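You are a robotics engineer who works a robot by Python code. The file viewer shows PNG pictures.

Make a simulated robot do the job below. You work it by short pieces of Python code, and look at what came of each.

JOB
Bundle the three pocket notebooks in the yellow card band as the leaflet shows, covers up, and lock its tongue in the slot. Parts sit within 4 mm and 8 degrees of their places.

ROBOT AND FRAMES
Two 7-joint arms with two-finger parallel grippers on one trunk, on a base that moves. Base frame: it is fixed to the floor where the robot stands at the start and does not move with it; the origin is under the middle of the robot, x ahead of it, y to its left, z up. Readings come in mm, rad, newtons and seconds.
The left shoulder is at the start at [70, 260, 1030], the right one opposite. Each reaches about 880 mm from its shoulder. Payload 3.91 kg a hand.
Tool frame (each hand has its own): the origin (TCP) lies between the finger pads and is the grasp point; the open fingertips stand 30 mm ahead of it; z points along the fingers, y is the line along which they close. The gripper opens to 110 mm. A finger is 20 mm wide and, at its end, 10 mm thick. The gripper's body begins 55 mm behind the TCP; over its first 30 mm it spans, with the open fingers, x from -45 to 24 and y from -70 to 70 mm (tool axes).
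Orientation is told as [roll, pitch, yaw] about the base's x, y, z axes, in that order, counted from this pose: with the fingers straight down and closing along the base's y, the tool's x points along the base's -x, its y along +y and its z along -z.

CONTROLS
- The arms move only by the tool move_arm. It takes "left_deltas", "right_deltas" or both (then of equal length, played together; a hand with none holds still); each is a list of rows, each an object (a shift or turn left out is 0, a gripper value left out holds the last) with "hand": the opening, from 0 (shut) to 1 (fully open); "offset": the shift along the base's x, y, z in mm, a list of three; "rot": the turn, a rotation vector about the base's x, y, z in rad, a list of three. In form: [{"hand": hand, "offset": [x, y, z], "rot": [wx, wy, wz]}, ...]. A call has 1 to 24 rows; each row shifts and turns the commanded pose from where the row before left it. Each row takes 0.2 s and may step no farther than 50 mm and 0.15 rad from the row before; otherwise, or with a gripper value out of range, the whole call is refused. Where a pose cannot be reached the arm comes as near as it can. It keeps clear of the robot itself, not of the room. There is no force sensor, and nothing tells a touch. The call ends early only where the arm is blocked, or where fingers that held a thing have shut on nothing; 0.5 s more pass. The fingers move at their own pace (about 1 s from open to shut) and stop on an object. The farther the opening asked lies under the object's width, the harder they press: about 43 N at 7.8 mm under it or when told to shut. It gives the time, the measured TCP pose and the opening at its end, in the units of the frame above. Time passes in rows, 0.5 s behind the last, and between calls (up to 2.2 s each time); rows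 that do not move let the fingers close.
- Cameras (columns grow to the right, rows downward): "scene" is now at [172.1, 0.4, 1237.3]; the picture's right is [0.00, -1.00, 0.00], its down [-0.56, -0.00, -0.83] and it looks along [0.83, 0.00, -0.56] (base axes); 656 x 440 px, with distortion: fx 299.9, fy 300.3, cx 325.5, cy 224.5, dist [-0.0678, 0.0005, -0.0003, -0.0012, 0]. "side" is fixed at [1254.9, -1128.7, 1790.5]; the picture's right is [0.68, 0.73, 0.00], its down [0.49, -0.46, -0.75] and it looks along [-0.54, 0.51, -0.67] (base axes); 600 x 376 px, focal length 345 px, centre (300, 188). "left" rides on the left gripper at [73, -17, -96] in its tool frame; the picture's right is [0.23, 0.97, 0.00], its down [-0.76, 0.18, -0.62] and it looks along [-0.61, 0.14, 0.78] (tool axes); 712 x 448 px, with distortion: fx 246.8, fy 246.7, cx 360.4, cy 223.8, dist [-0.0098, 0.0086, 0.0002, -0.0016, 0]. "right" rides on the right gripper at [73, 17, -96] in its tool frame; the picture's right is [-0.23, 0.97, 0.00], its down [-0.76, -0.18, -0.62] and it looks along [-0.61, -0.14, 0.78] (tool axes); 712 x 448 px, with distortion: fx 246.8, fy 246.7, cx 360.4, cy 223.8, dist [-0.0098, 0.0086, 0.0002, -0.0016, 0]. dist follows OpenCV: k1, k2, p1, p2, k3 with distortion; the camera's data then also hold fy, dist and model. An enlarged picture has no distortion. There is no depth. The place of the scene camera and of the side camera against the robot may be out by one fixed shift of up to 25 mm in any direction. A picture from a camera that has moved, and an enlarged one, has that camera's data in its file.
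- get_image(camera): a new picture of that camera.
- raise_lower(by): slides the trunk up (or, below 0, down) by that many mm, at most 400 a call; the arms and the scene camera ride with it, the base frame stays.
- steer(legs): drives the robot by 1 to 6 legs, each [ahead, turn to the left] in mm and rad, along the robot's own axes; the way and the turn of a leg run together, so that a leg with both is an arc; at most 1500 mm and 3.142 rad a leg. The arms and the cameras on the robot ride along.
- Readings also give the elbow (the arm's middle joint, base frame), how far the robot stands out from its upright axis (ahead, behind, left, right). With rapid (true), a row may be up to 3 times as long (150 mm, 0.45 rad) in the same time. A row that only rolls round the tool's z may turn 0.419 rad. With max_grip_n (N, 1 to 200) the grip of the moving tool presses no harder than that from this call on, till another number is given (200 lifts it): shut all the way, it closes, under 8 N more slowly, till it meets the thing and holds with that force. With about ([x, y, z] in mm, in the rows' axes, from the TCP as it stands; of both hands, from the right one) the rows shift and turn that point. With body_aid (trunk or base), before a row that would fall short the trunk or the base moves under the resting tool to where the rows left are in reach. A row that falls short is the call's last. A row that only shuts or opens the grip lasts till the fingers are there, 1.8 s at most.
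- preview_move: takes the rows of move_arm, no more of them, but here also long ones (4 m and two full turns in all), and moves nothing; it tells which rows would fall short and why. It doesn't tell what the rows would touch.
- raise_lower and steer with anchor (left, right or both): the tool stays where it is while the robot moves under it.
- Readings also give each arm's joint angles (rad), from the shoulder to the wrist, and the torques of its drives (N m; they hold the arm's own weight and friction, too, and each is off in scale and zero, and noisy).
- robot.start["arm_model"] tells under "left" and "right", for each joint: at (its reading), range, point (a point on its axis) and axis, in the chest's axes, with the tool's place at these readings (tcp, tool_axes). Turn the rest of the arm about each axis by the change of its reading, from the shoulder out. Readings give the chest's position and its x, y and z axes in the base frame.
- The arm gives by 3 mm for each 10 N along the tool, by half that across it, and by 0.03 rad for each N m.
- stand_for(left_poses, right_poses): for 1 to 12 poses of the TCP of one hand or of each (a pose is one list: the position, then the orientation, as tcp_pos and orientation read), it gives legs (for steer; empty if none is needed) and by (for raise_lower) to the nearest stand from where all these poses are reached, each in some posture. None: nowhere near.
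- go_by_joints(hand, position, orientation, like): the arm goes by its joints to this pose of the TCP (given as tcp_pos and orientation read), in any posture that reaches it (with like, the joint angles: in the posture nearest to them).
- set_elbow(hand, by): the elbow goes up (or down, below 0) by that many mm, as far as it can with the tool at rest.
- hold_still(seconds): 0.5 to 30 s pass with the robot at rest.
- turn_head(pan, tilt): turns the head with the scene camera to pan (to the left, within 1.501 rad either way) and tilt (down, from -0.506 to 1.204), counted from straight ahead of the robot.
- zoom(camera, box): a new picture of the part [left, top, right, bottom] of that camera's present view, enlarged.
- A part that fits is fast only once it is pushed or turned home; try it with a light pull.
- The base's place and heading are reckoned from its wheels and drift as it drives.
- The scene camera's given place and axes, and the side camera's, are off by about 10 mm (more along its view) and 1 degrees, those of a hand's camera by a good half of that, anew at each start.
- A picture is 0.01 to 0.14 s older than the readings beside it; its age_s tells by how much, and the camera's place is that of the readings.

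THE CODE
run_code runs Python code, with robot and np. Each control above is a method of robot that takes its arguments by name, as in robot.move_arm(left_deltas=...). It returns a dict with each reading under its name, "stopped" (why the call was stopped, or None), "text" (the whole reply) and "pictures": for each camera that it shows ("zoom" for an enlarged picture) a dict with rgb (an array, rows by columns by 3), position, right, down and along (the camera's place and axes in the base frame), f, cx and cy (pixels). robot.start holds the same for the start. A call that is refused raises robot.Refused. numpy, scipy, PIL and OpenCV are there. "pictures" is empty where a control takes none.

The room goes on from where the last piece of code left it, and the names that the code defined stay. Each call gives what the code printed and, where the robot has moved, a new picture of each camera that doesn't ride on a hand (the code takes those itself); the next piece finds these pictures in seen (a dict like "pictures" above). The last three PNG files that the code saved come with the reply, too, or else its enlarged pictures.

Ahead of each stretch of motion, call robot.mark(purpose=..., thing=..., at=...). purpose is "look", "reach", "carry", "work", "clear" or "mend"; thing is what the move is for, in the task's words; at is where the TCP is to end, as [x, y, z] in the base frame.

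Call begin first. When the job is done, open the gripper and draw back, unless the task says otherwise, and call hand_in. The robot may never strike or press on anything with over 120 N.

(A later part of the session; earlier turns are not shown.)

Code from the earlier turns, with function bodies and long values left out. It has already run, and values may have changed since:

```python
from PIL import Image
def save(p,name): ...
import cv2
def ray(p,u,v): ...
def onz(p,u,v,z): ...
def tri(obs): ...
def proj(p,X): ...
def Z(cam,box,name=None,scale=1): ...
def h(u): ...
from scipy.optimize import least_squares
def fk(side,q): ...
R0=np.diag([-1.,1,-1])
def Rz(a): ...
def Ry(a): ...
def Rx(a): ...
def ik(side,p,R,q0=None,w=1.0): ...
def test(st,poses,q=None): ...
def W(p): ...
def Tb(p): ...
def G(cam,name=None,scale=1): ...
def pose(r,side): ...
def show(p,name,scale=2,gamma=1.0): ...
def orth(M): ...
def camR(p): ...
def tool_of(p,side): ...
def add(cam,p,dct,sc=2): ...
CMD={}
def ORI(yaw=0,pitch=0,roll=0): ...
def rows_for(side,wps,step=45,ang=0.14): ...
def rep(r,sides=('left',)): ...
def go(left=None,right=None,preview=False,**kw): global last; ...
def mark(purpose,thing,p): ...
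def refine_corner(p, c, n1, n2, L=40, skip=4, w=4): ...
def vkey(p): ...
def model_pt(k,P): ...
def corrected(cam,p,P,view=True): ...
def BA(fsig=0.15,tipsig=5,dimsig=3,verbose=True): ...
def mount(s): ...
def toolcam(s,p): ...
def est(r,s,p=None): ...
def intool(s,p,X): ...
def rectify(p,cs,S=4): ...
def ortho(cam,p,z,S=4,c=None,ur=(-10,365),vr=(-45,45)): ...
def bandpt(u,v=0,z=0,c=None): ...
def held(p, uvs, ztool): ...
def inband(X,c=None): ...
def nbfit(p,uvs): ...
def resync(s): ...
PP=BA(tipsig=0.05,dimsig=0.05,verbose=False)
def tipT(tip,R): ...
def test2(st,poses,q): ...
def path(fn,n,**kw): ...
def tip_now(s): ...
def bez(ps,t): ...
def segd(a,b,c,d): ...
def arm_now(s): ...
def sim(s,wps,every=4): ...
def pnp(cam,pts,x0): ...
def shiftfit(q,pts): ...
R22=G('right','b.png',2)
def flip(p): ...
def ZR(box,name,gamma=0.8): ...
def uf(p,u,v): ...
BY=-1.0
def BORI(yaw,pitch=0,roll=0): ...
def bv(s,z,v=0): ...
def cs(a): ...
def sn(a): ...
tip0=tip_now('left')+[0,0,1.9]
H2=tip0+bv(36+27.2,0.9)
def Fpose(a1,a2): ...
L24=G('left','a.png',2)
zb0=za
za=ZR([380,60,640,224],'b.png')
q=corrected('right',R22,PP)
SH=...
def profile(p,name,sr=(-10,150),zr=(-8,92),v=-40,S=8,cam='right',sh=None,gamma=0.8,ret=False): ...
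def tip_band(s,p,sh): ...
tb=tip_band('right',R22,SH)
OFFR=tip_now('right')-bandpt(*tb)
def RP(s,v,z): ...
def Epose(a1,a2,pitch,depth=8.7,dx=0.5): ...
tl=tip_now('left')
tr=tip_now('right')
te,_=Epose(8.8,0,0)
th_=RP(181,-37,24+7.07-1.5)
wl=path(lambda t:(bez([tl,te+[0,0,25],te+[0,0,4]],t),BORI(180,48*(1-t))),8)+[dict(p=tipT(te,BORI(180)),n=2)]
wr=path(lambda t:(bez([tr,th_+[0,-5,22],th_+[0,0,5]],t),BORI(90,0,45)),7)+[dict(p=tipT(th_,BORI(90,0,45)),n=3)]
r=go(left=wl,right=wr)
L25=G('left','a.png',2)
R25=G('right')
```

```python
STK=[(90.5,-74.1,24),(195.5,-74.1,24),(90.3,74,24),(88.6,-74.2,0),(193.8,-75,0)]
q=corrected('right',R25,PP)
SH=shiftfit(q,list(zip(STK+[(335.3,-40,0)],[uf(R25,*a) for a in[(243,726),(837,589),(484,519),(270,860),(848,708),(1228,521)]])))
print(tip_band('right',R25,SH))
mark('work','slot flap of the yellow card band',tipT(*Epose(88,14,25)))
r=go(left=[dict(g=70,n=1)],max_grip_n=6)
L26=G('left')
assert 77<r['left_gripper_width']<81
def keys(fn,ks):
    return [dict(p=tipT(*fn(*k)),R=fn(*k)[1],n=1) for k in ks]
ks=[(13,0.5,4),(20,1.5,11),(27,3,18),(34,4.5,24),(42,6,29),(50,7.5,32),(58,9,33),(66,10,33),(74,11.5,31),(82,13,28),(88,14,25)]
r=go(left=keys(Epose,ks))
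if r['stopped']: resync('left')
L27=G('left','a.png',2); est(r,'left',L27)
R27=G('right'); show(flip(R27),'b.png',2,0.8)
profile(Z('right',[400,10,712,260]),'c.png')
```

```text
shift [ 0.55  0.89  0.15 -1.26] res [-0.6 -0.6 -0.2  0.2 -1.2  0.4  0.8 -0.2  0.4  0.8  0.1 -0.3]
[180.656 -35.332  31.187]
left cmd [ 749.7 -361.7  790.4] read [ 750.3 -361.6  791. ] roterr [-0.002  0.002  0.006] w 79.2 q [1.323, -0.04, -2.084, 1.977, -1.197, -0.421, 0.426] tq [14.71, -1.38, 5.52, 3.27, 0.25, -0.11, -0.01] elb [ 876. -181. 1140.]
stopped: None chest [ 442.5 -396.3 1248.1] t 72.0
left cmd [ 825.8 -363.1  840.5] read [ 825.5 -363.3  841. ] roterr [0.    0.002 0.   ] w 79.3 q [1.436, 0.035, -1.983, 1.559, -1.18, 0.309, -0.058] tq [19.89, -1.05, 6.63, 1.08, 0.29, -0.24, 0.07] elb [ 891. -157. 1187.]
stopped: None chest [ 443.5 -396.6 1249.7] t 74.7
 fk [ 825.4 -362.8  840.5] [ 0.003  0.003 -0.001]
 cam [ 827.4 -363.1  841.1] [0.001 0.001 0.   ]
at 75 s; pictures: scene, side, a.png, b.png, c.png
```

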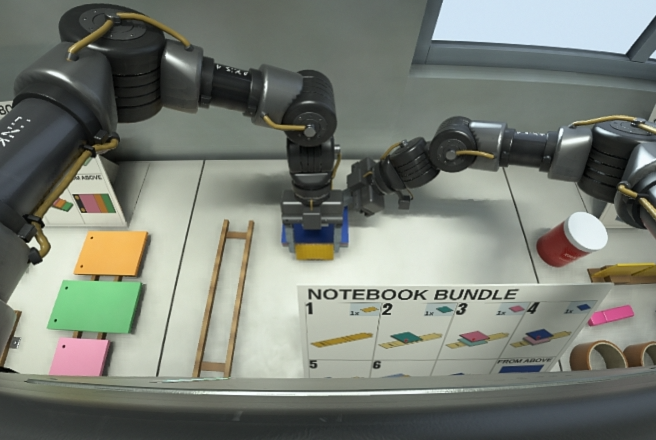

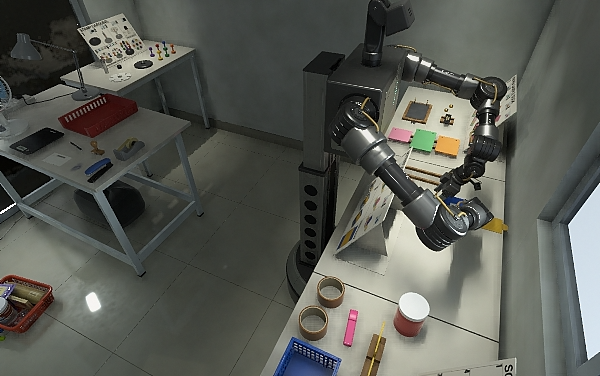

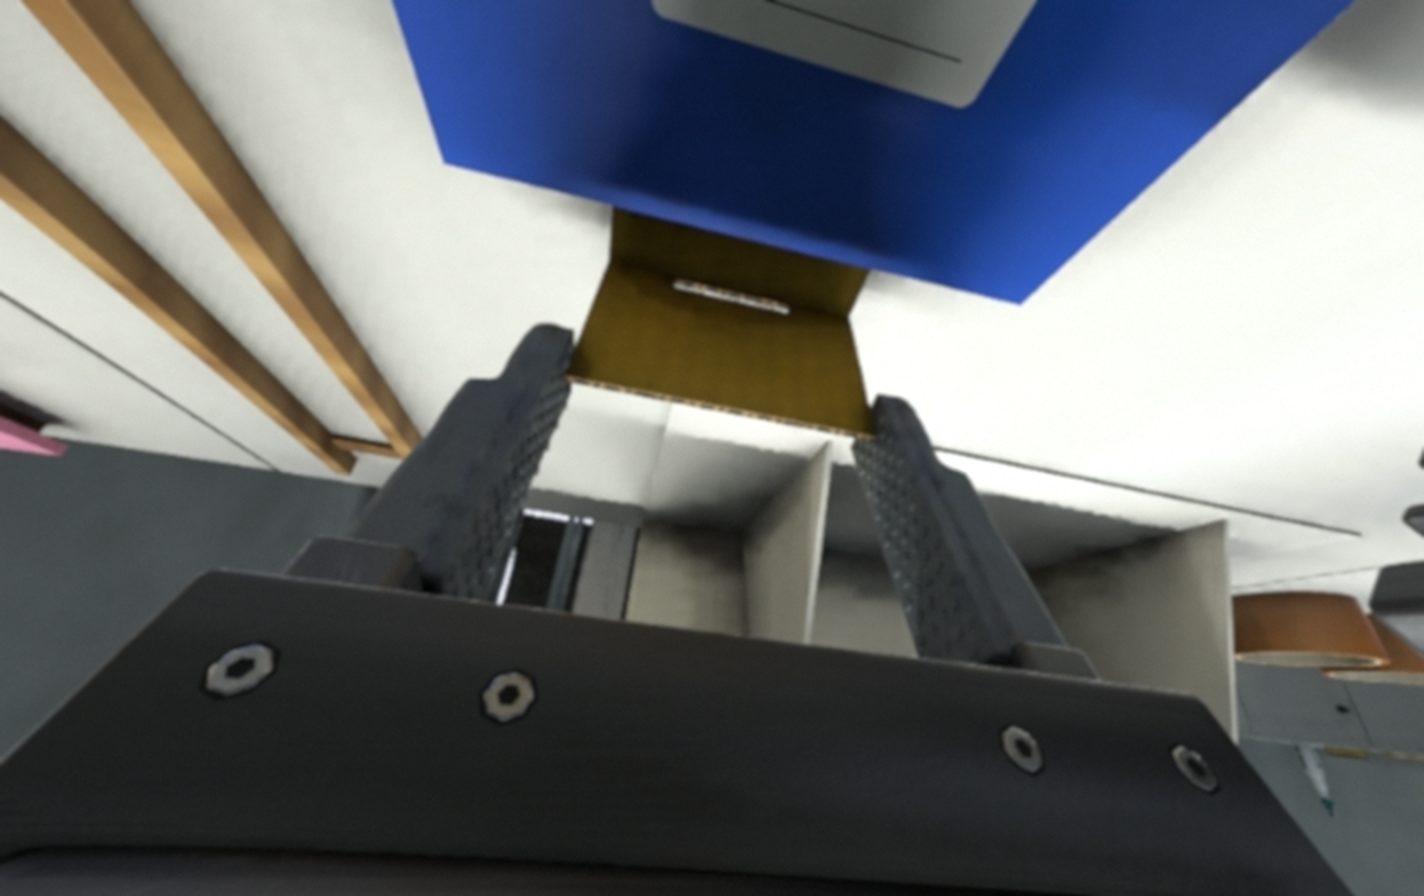

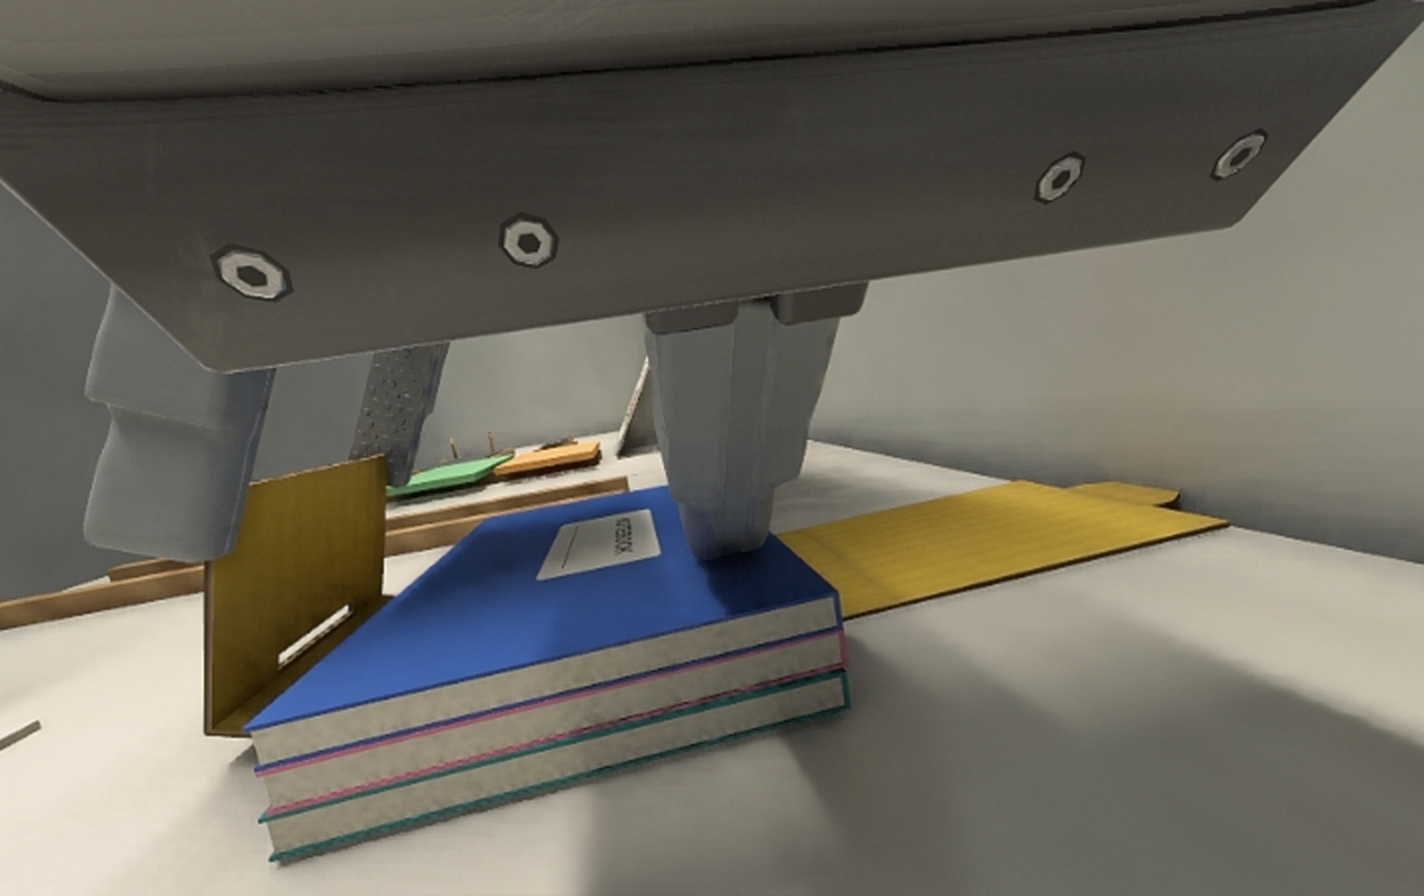

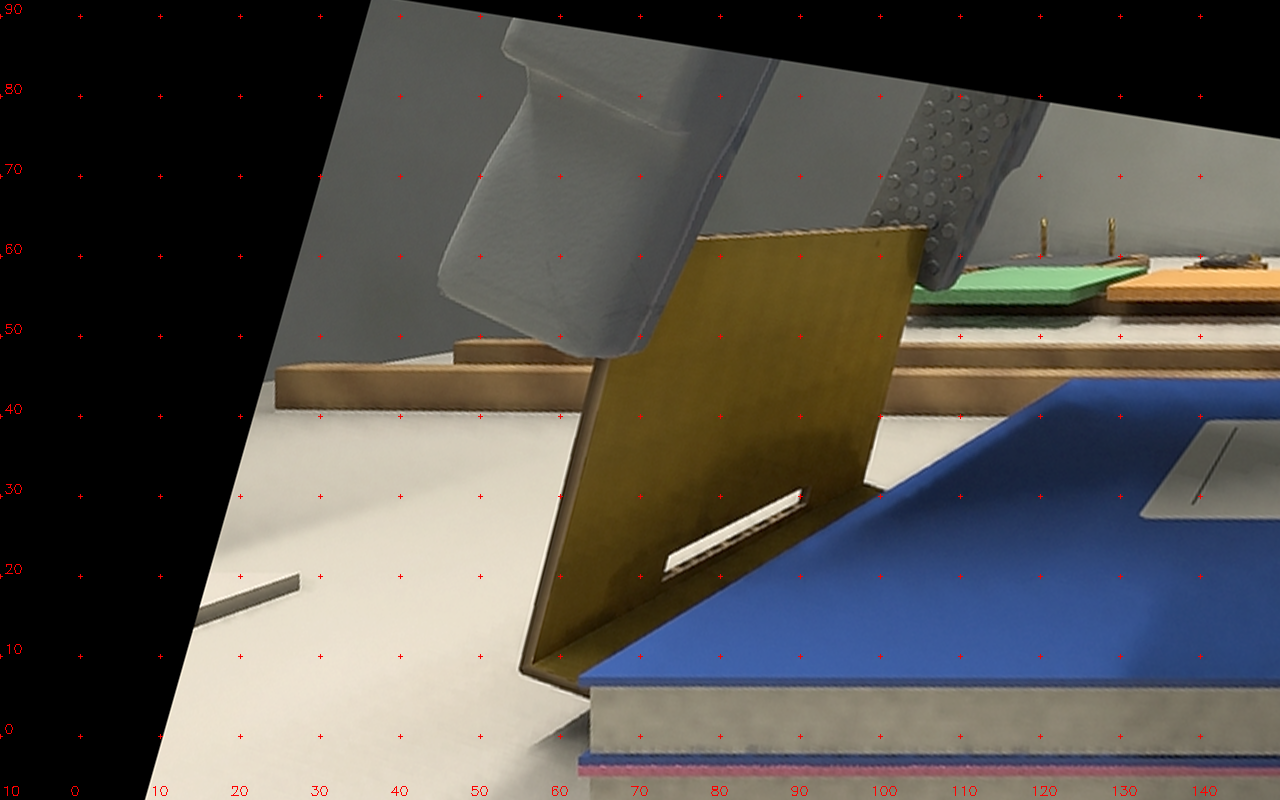

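```python
def corner_tool(p,uvs):
    tc=toolcam('left',p); out=[]
    for (u,v),y in zip(uvs,(-39.9,39.9)):
        o,d=ray(tc,h(u),h(v)); out.append((o,d))
    def f(x): return (proj(tc,[[x[0],x[2]-39.9,x[1]],[x[0],x[2]+39.9,x[1]]])-np.array([[h(u),h(v)] for u,v in uvs])).ravel()
    s=least_squares(f,[0,20,0]); print('corner x,z,y',s.x.round(1),s.fun.round(1)); return s.x
c=corner_tool(L25,[(566,380),(871,440)]); c=corner_tool(L27,[(567,376),(877,437)])
dep=30-c[1]; dx=-c[0]
ks=[(90,20,22),(98,21,18),(106,22,14),(112,24,10),(116,28,6)]
wl=keys(Epose,[k+(dep,dx) for k in ks]); print(CMD['left'][0],[w['p'].round(1) for w in wl])
mark('work','slot flap of the yellow card band',wl[-1]['p'])
r=go(left=wl)
if r['stopped']: resync('left')
L28=G('left','a.png',2); est(r,'left',L28)
profile(Z('right',[360,10,712,260]),'c.png',sr=(30,190))
```

```text
corner x,z,y [ 0.6 20.6  0. ] [ 0. -0. -0.  0.]
corner x,z,y [ 2.6 19.4  0.5] [ 0.  -0.1 -0.   0.1]
[ 825.793 -363.071  840.548] [array([ 829.4, -363.1,  841. ]), array([ 836.2, -363.3,  838.1]), array([ 842.3, -363.4,  834. ]), array([ 847. , -363.4,  829.8]), array([ 851.5, -363.5,  825.5])]
left cmd [ 851.5 -363.5  825.5] read [ 850.1 -362.5  827.2] roterr [ 0.006  0.002 -0.001] w 79.3 q [1.452, 0.038, -2.012, 1.703, -1.14, -0.068, 0.073] tq [18.94, -0.01, 6.12, 1.28, 0.16, -0.63, 0.03] elb [ 890. -155. 1190.]
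stopped: None chest [ 443.4 -396.8 1249.7] t 76.1
 fk [ 851.6 -363.1  826.5] [ 0.005  0.001 -0.001]
 cam [ 851.9 -362.3  826. ] [ 0.003  0.001 -0.001]
at 76 s; pictures: scene, side, a.png, c.png
```

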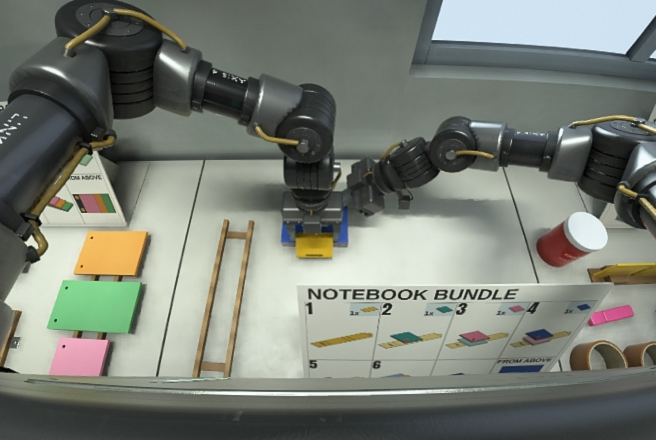

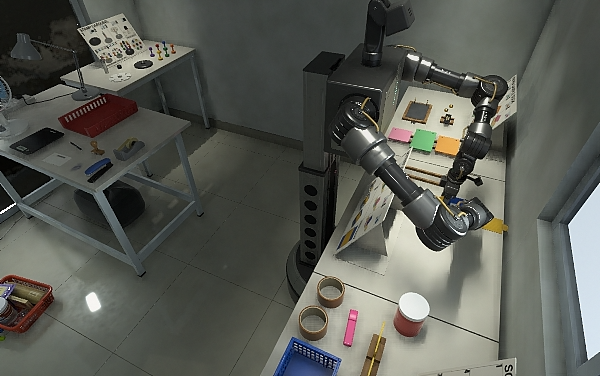

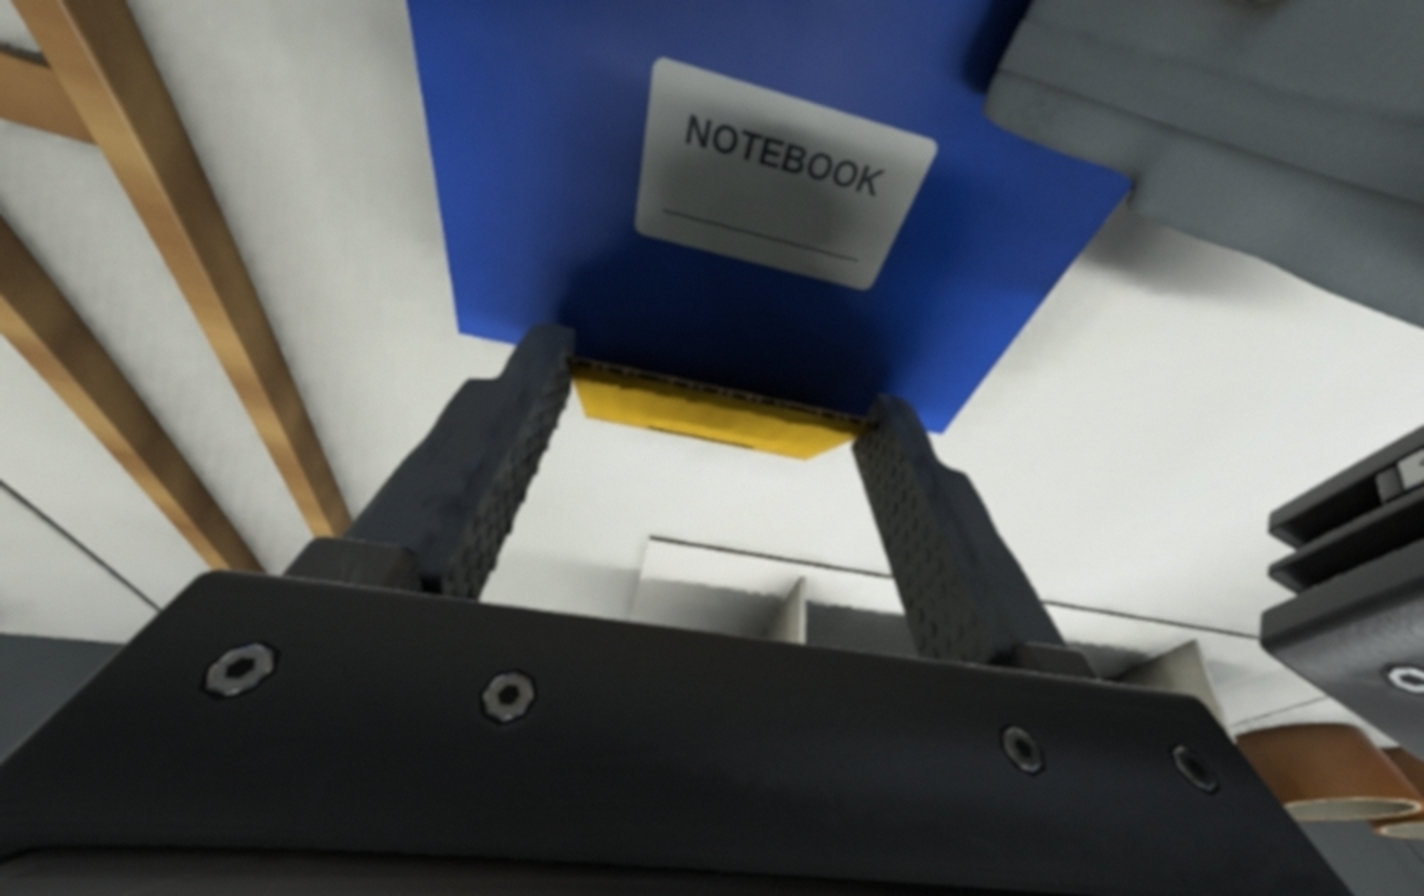

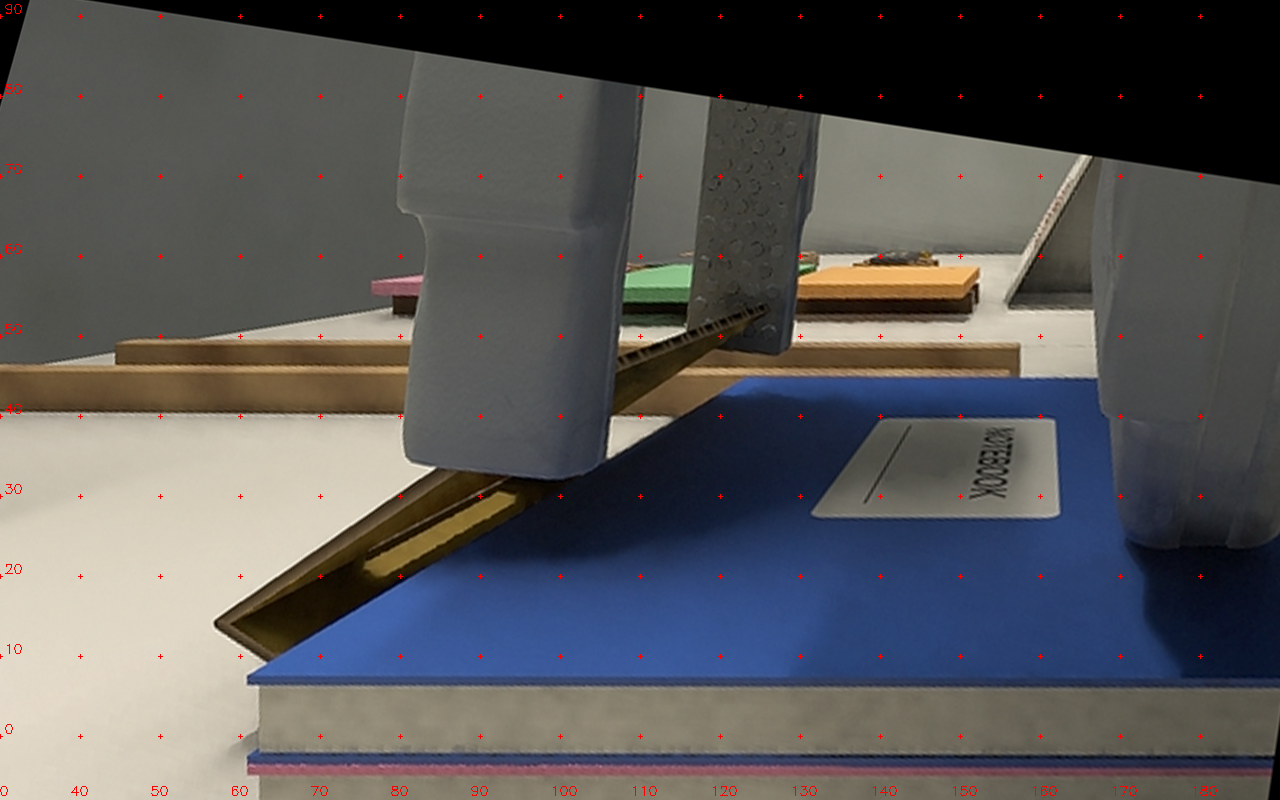

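```python
c=corner_tool(L28,[(570,362),(878,422)]); dep=30-c[1]; dx=-c[0]
def a1_for(a2,Ez): return 180-np.degrees(np.arcsin((Ez-27.2*sn(a2))/55.5))-a2
ks=[(a1_for(a2,Ez),a2,p) for a2,Ez,p in[(38,42,4),(50,40.5,2),(62,39.5,0),(74,38.5,0),(85,37.5,0),(93,37,0),(98,36.5,0)]]
print(np.round(ks,1))
wl=keys(Epose,[k+(dep,dx) for k in ks]); print(CMD['left'][0],[w['p'].round(1) for w in wl])
go(left=wl,preview=True)
mark('work','slot flap of the yellow card band',wl[-1]['p'])
r=go(left=wl)
if r['stopped']: resync('left')
L29=G('left','a.png',2); est(r,'left',L29)
R29=G('right'); show(flip(R29),'b.png',2,0.8)
profile(Z('right',[340,40,640,228]),'c.png',sr=(60,188),zr=(-8,70),S=10)
```

```text
corner x,z,y [ 5.  22.4  0.4] [ 0.1 -0.6 -0.1  0.6]
[[114.9  38.    4. ]
 [109.2  50.    2. ]
 [101.8  62.    0. ]
 [ 93.1  74.    0. ]
 [ 84.2  85.    0. ]
 [ 76.8  93.    0. ]
 [ 72.1  98.    0. ]]
[ 851.478 -363.519  825.544] [array([ 855.7, -363.6,  825.3]), array([ 861.3, -363.7,  823.7]), array([ 866.7, -363.8,  822.5]), array([ 872.7, -363.9,  821.5]), array([ 878.3, -364. ,  820.5]), array([ 882.2, -364.1,  820. ]), array([ 884.6, -364.1,  819.5])]
7 rows: every row is in reach
left cmd [ 884.6 -364.1  819.5] read [ 884.1 -364.9  820. ] roterr [ 0.002 -0.002 -0.001] w 79.2 q [1.457, 0.031, -2.033, 1.651, -1.117, -0.152, 0.031] tq [19.01, 1.38, 5.15, 0.78, -0.42, -0.51, 0.09] elb [ 890. -156. 1193.]
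stopped: None chest [ 443.7 -397.  1249.7] t 77.8
 fk [ 885.  -364.1  820.9] [ 0.003 -0.003 -0.002]
 cam [ 886.1 -365.   820. ] [ 0.001 -0.001  0.001]
at 78 s; pictures: scene, side, a.png, b.png, c.png
```

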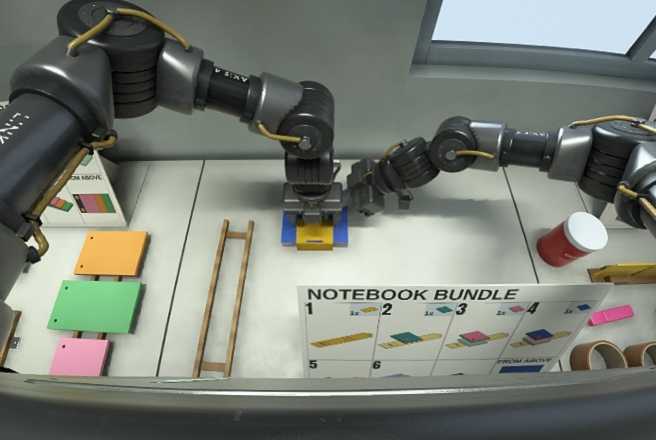

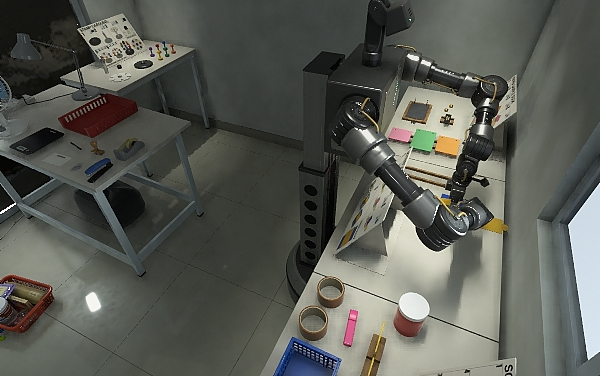

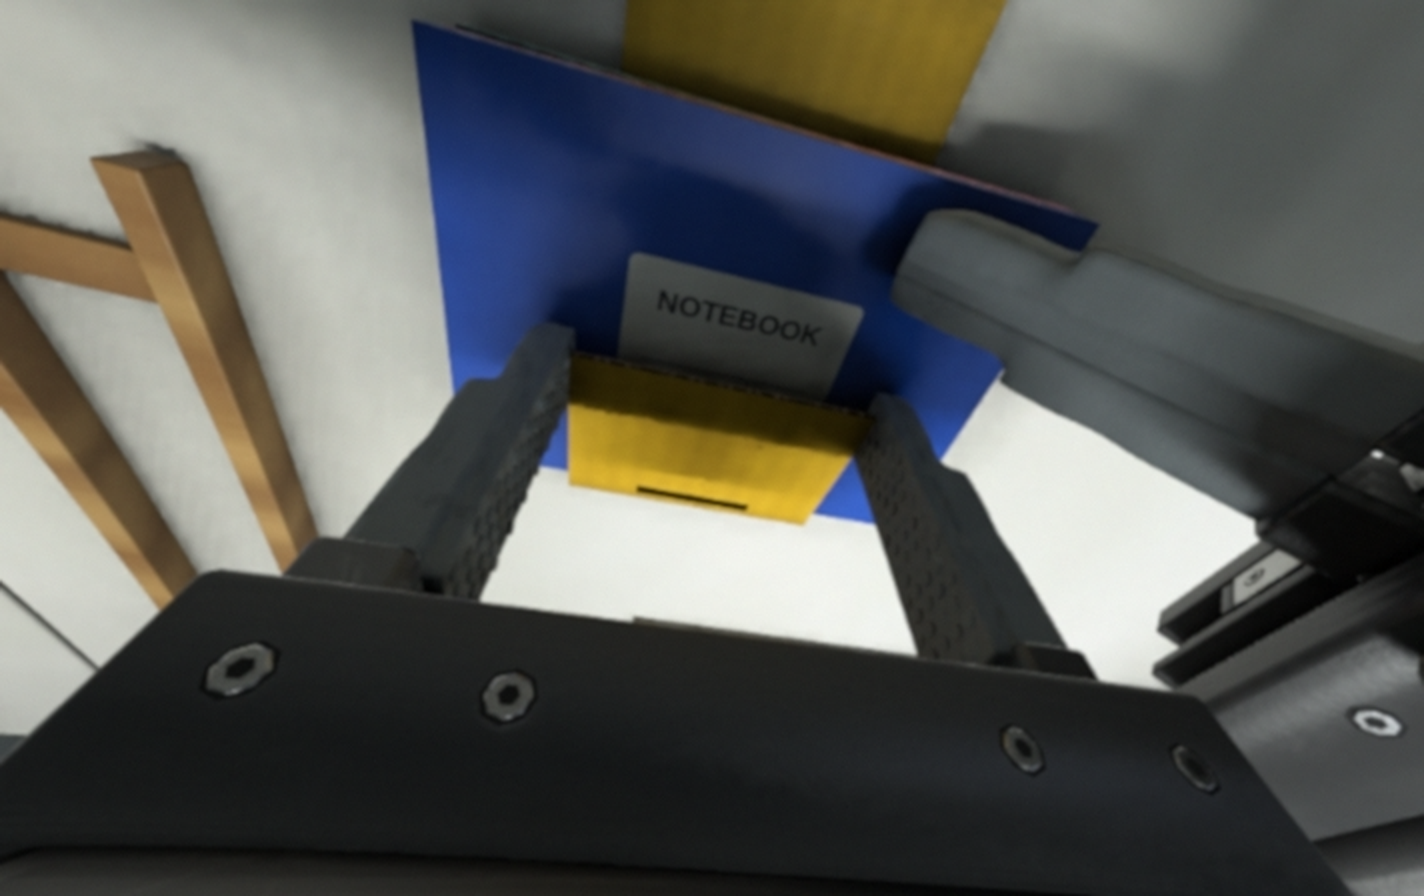

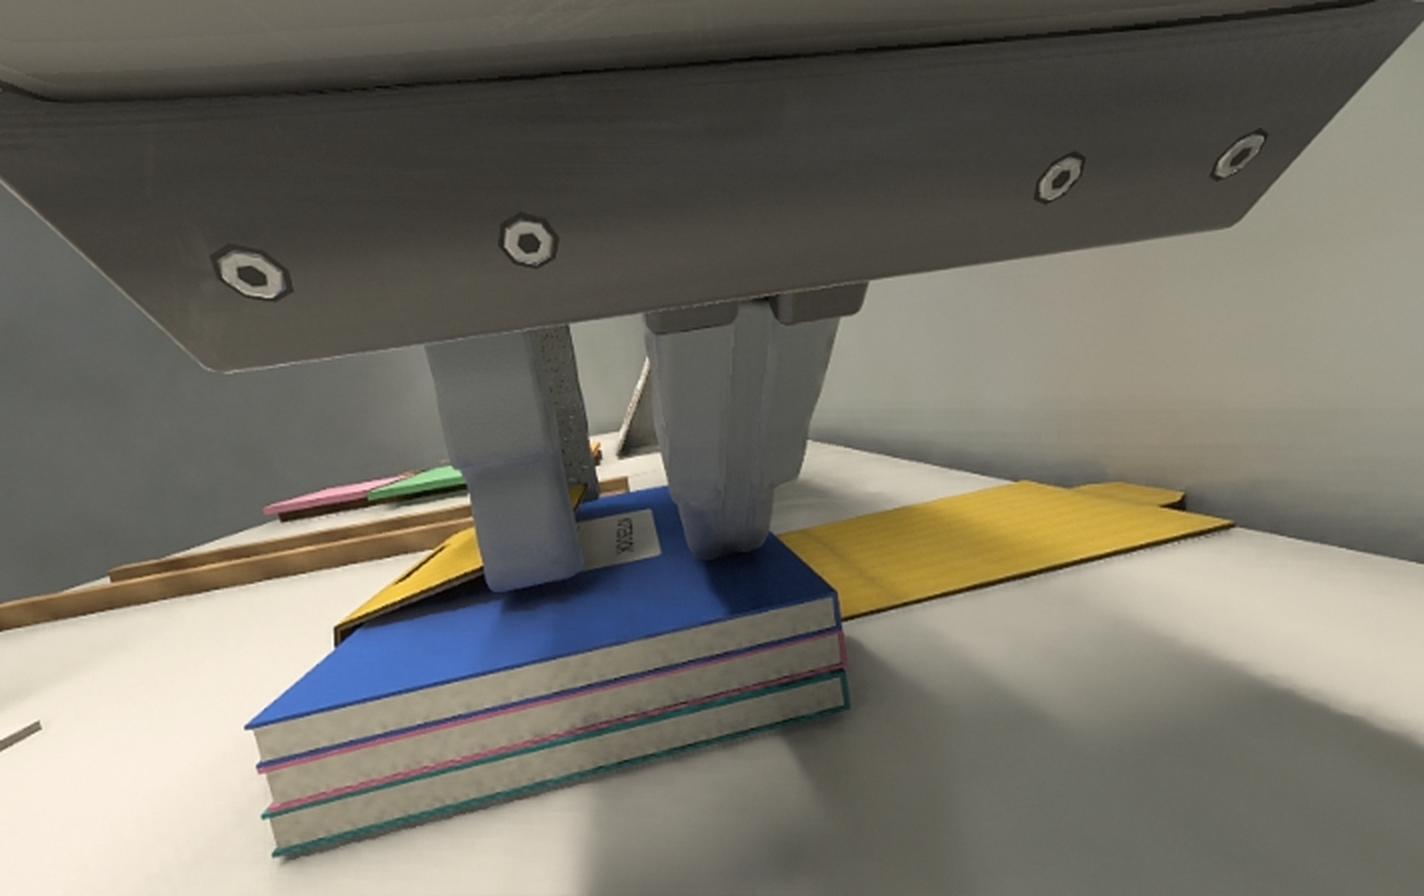

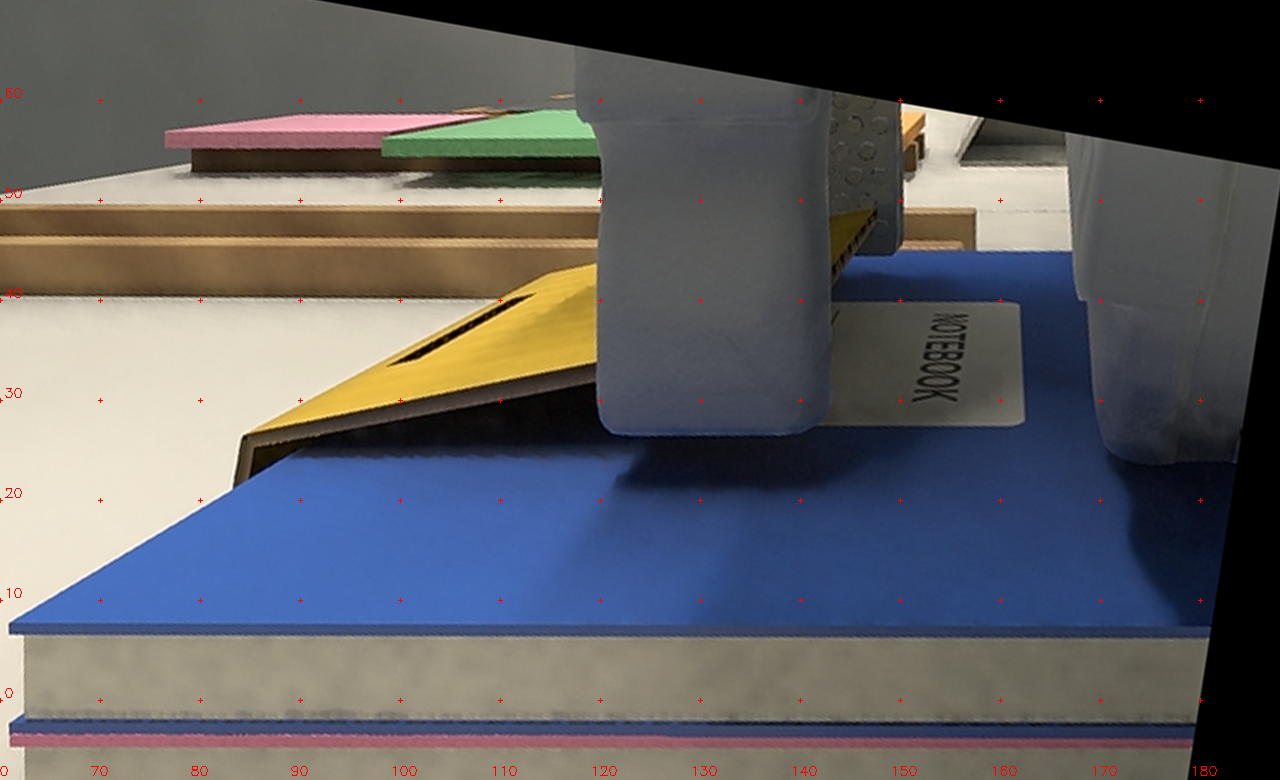

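```python
def bandcam(cam,p,sh,ref=None):
    # camera in band axes
    pp=dict(p)
    if ref is not None:
        for k in('position','right','down','along'): pp[k]=ref[k]
    q=corrected(cam,pp,PP,view=False); Rr=Rz(PP['band'][2]+np.degrees(sh[3]/1000))
    q['position']=Rr.T@(q['position']-sh[:3]-bandpt(140))+[140,0,0]
    for k in('right','down','along'): q[k]=Rr.T@q[k]
    return q
def onv(q,u,v,y):
    o,d=ray(q,h(u),h(v)); return o+d*(y-o[1])/d[1]
def prof(q,name=None,sr=(-10,150),zr=(-8,92),v=-40,S=8,gamma=0.8,grid=10):
    ss,zz=np.meshgrid(np.arange(sr[0]*S,sr[1]*S)/S,-np.arange(-zr[1]*S,-zr[0]*S)/S)
    X=np.stack([ss.ravel(),0*ss.ravel()+v,zz.ravel()],1)
    m=proj(q,X).reshape(ss.shape+(2,)).astype(np.float32)
    im=cv2.remap((255*(np.asarray(q['rgb'])/255.)**gamma).astype(np.uint8),m[...,0],m[...,1],cv2.INTER_CUBIC)
    for s in range(int(np.ceil(sr[0]/grid))*grid,sr[1],grid):
        for z in range(int(np.ceil(zr[0]/grid))*grid,zr[1],grid):
            cv2.drawMarker(im,(int((s-sr[0])*S),int((zr[1]-z)*S)),(255,0,0),cv2.MARKER_CROSS,5,1)
            if s-sr[0]<grid: cv2.putText(im,str(z),(4,int((zr[1]-z)*S)-3),0,0.45,(255,0,0),1)
        cv2.putText(im,str(s),(int((s-sr[0])*S)-10,im.shape[0]-5),0,0.45,(255,0,0),1)
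    if name: Image.fromarray(im).save(name)
    return im
rows=[]
for p in(R25,R27,R29):
    q=bandcam('right',p,SH,R25)
    rows.append(np.hstack([prof(q,sr=(80,110),zr=(-4,28),v=-74.2,S=10,grid=5),prof(q,sr=(180,210),zr=(-4,28),v=-74.2,S=10,grid=5),prof(q,sr=(310,350),zr=(-16,16),v=-40,S=10,grid=5),prof(q,sr=(325,365),zr=(-16,16),v=-11.5,S=10,grid=5)]))
Image.fromarray(np.vstack(rows)).save('a.png')
sc=Z('scene',[260,190,370,264],'b.png',2)
```

```text
at 78 s; pictures: a.png, b.png
```

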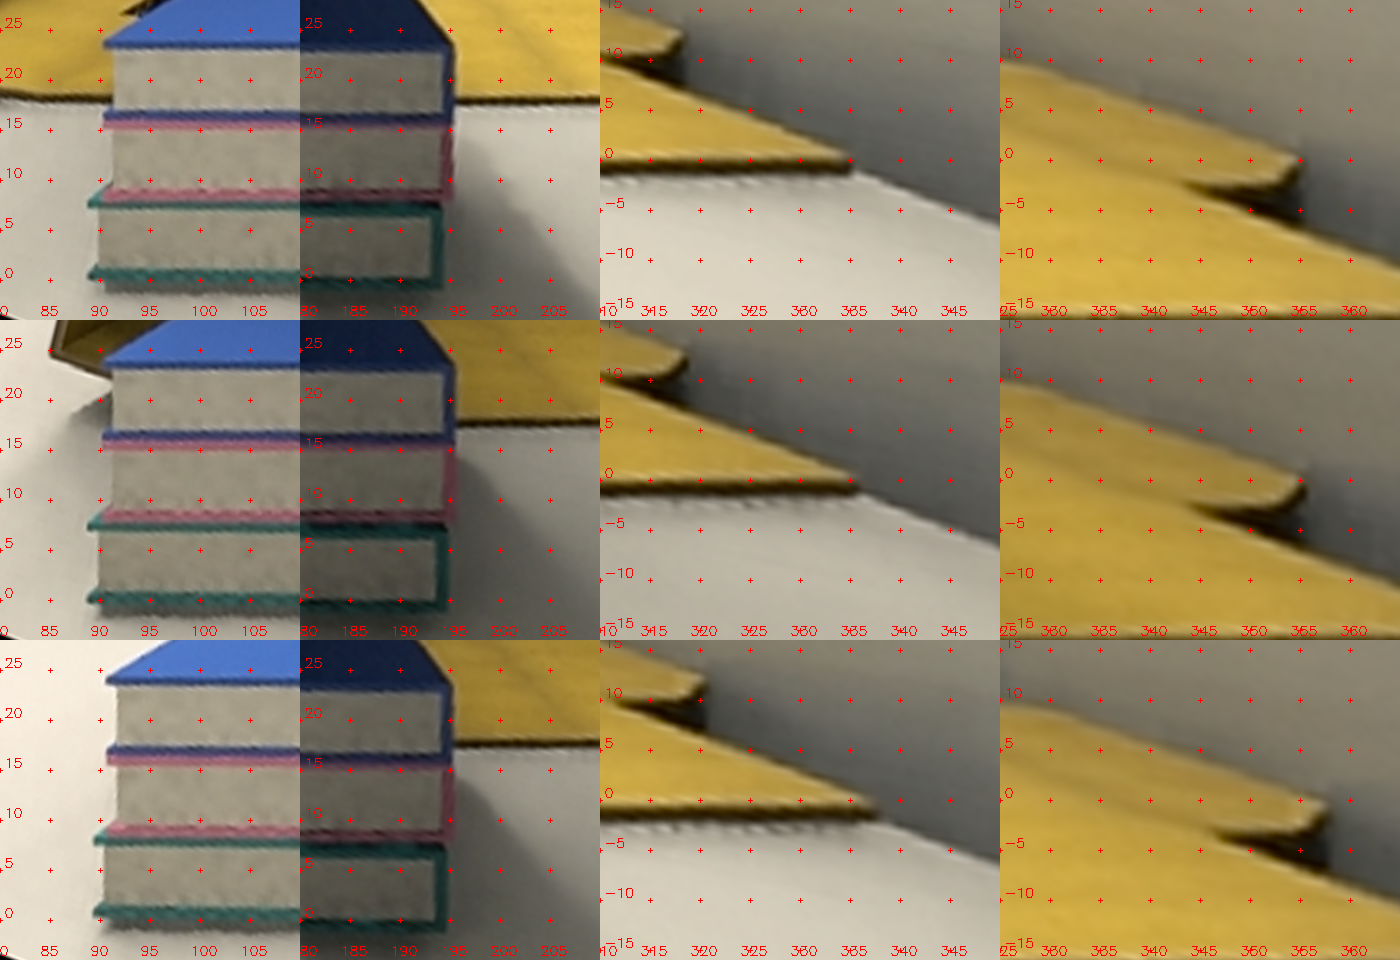

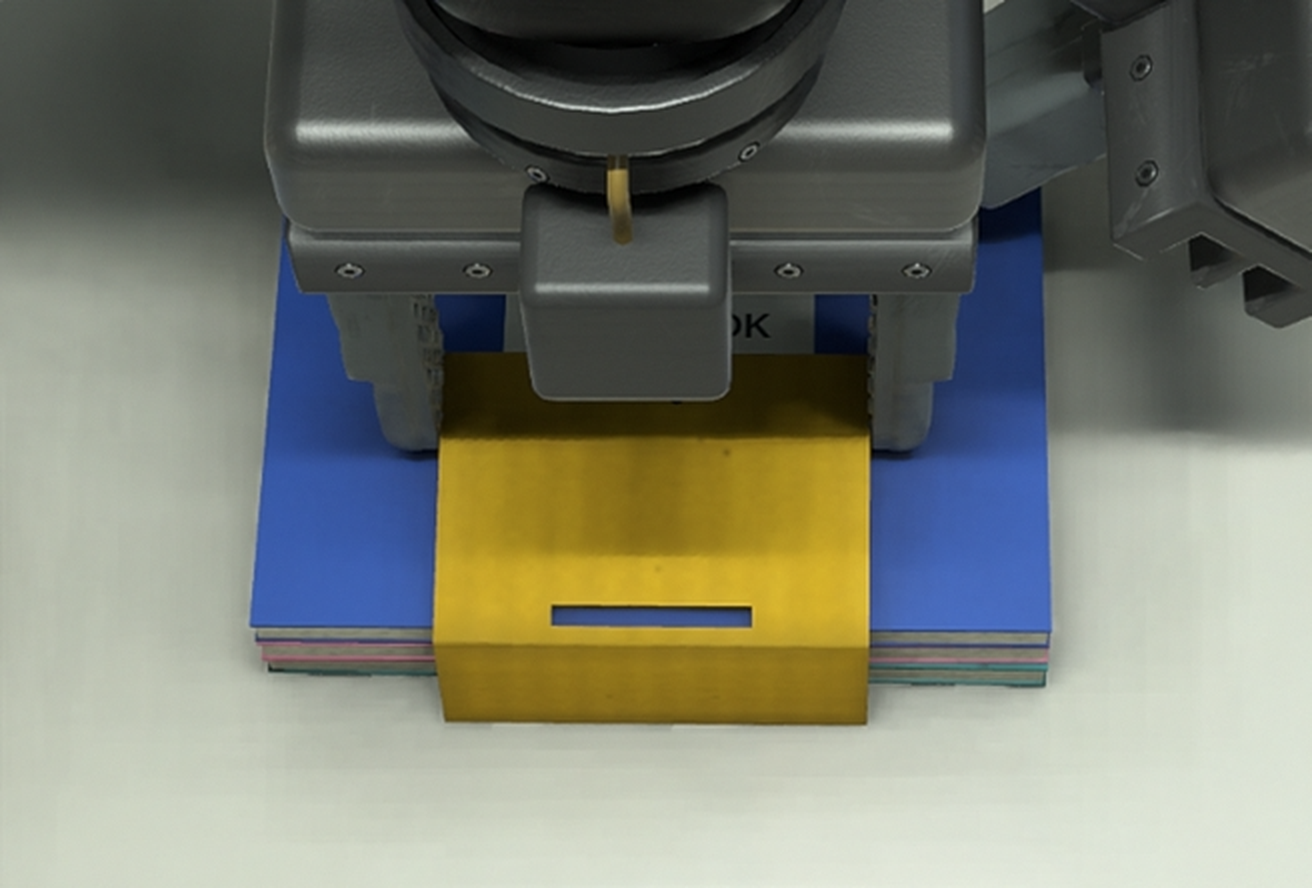

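```python
p0=CMD['left'][0].copy()
mark('work','slot flap of the yellow card band',p0+bv(2.5,-1))
r=go(left=[dict(p=p0+bv(2.5,-1),n=2)],right=[dict(n=1)])
R30=G('right')
mark('clear','slot flap of the yellow card band',p0+bv(2.5,-1))
r=go(left=[dict(g=93,n=1)],right=[dict(n=1)])
R31=G('right'); show(flip(R31),'b.png',2,0.8)
Image.fromarray(np.vstack([prof(bandcam('right',p,SH,R25),sr=(50,200),zr=(5,65),S=8) for p in(R30,R31)])).save('a.png')
sc=Z('scene',[260,190,370,264],'c.png',2)
```

```text
left cmd [ 887.1 -364.1  818.5] read [ 887.8 -364.4  819.5] roterr [ 0.002 -0.002 -0.001] w 79.2 q [1.456, 0.031, -2.033, 1.639, -1.115, -0.147, 0.023] tq [18.5, -0.68, 5.34, 0.76, -0.06, -0.46, 0.16] elb [ 891. -155. 1194.]
right cmd [ 929.3 -420.9  811.1] read [ 929.  -420.3  813.7] roterr [ 0.004 -0.004  0.004] w 0.0 q [1.11, 0.463, -1.714, 1.581, -0.536, 0.024, 0.937] tq [12.35, 0.68, 3.58, 0.92, 0.29, -0.19, -0.14] elb [ 825. -800. 1090.]
stopped: None chest [ 443.7 -396.8 1249.7] t 78.5
left cmd [ 887.1 -364.1  818.5] read [ 887.8 -362.6  819.6] roterr [ 0.004 -0.002 -0.001] w 93.4 q [1.456, 0.03, -2.033, 1.635, -1.115, -0.145, 0.021] tq [18.77, -0.26, 6.06, 1.22, 0.09, -0.28, 0.09] elb [ 890. -157. 1193.]
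right cmd [ 929.3 -420.9  811.1] read [ 929.  -420.2  813.6] roterr [ 0.004 -0.004  0.004] w 0.0 q [1.11, 0.463, -1.714, 1.581, -0.536, 0.024, 0.937] tq [12.93, 0.82, 3.22, 0.74, 0.22, -0.09, -0.15] elb [ 823. -802. 1087.]
stopped: None chest [ 443.9 -396.7 1249.7] t 79.1
at 79 s; pictures: scene, side, b.png, a.png, c.png
```

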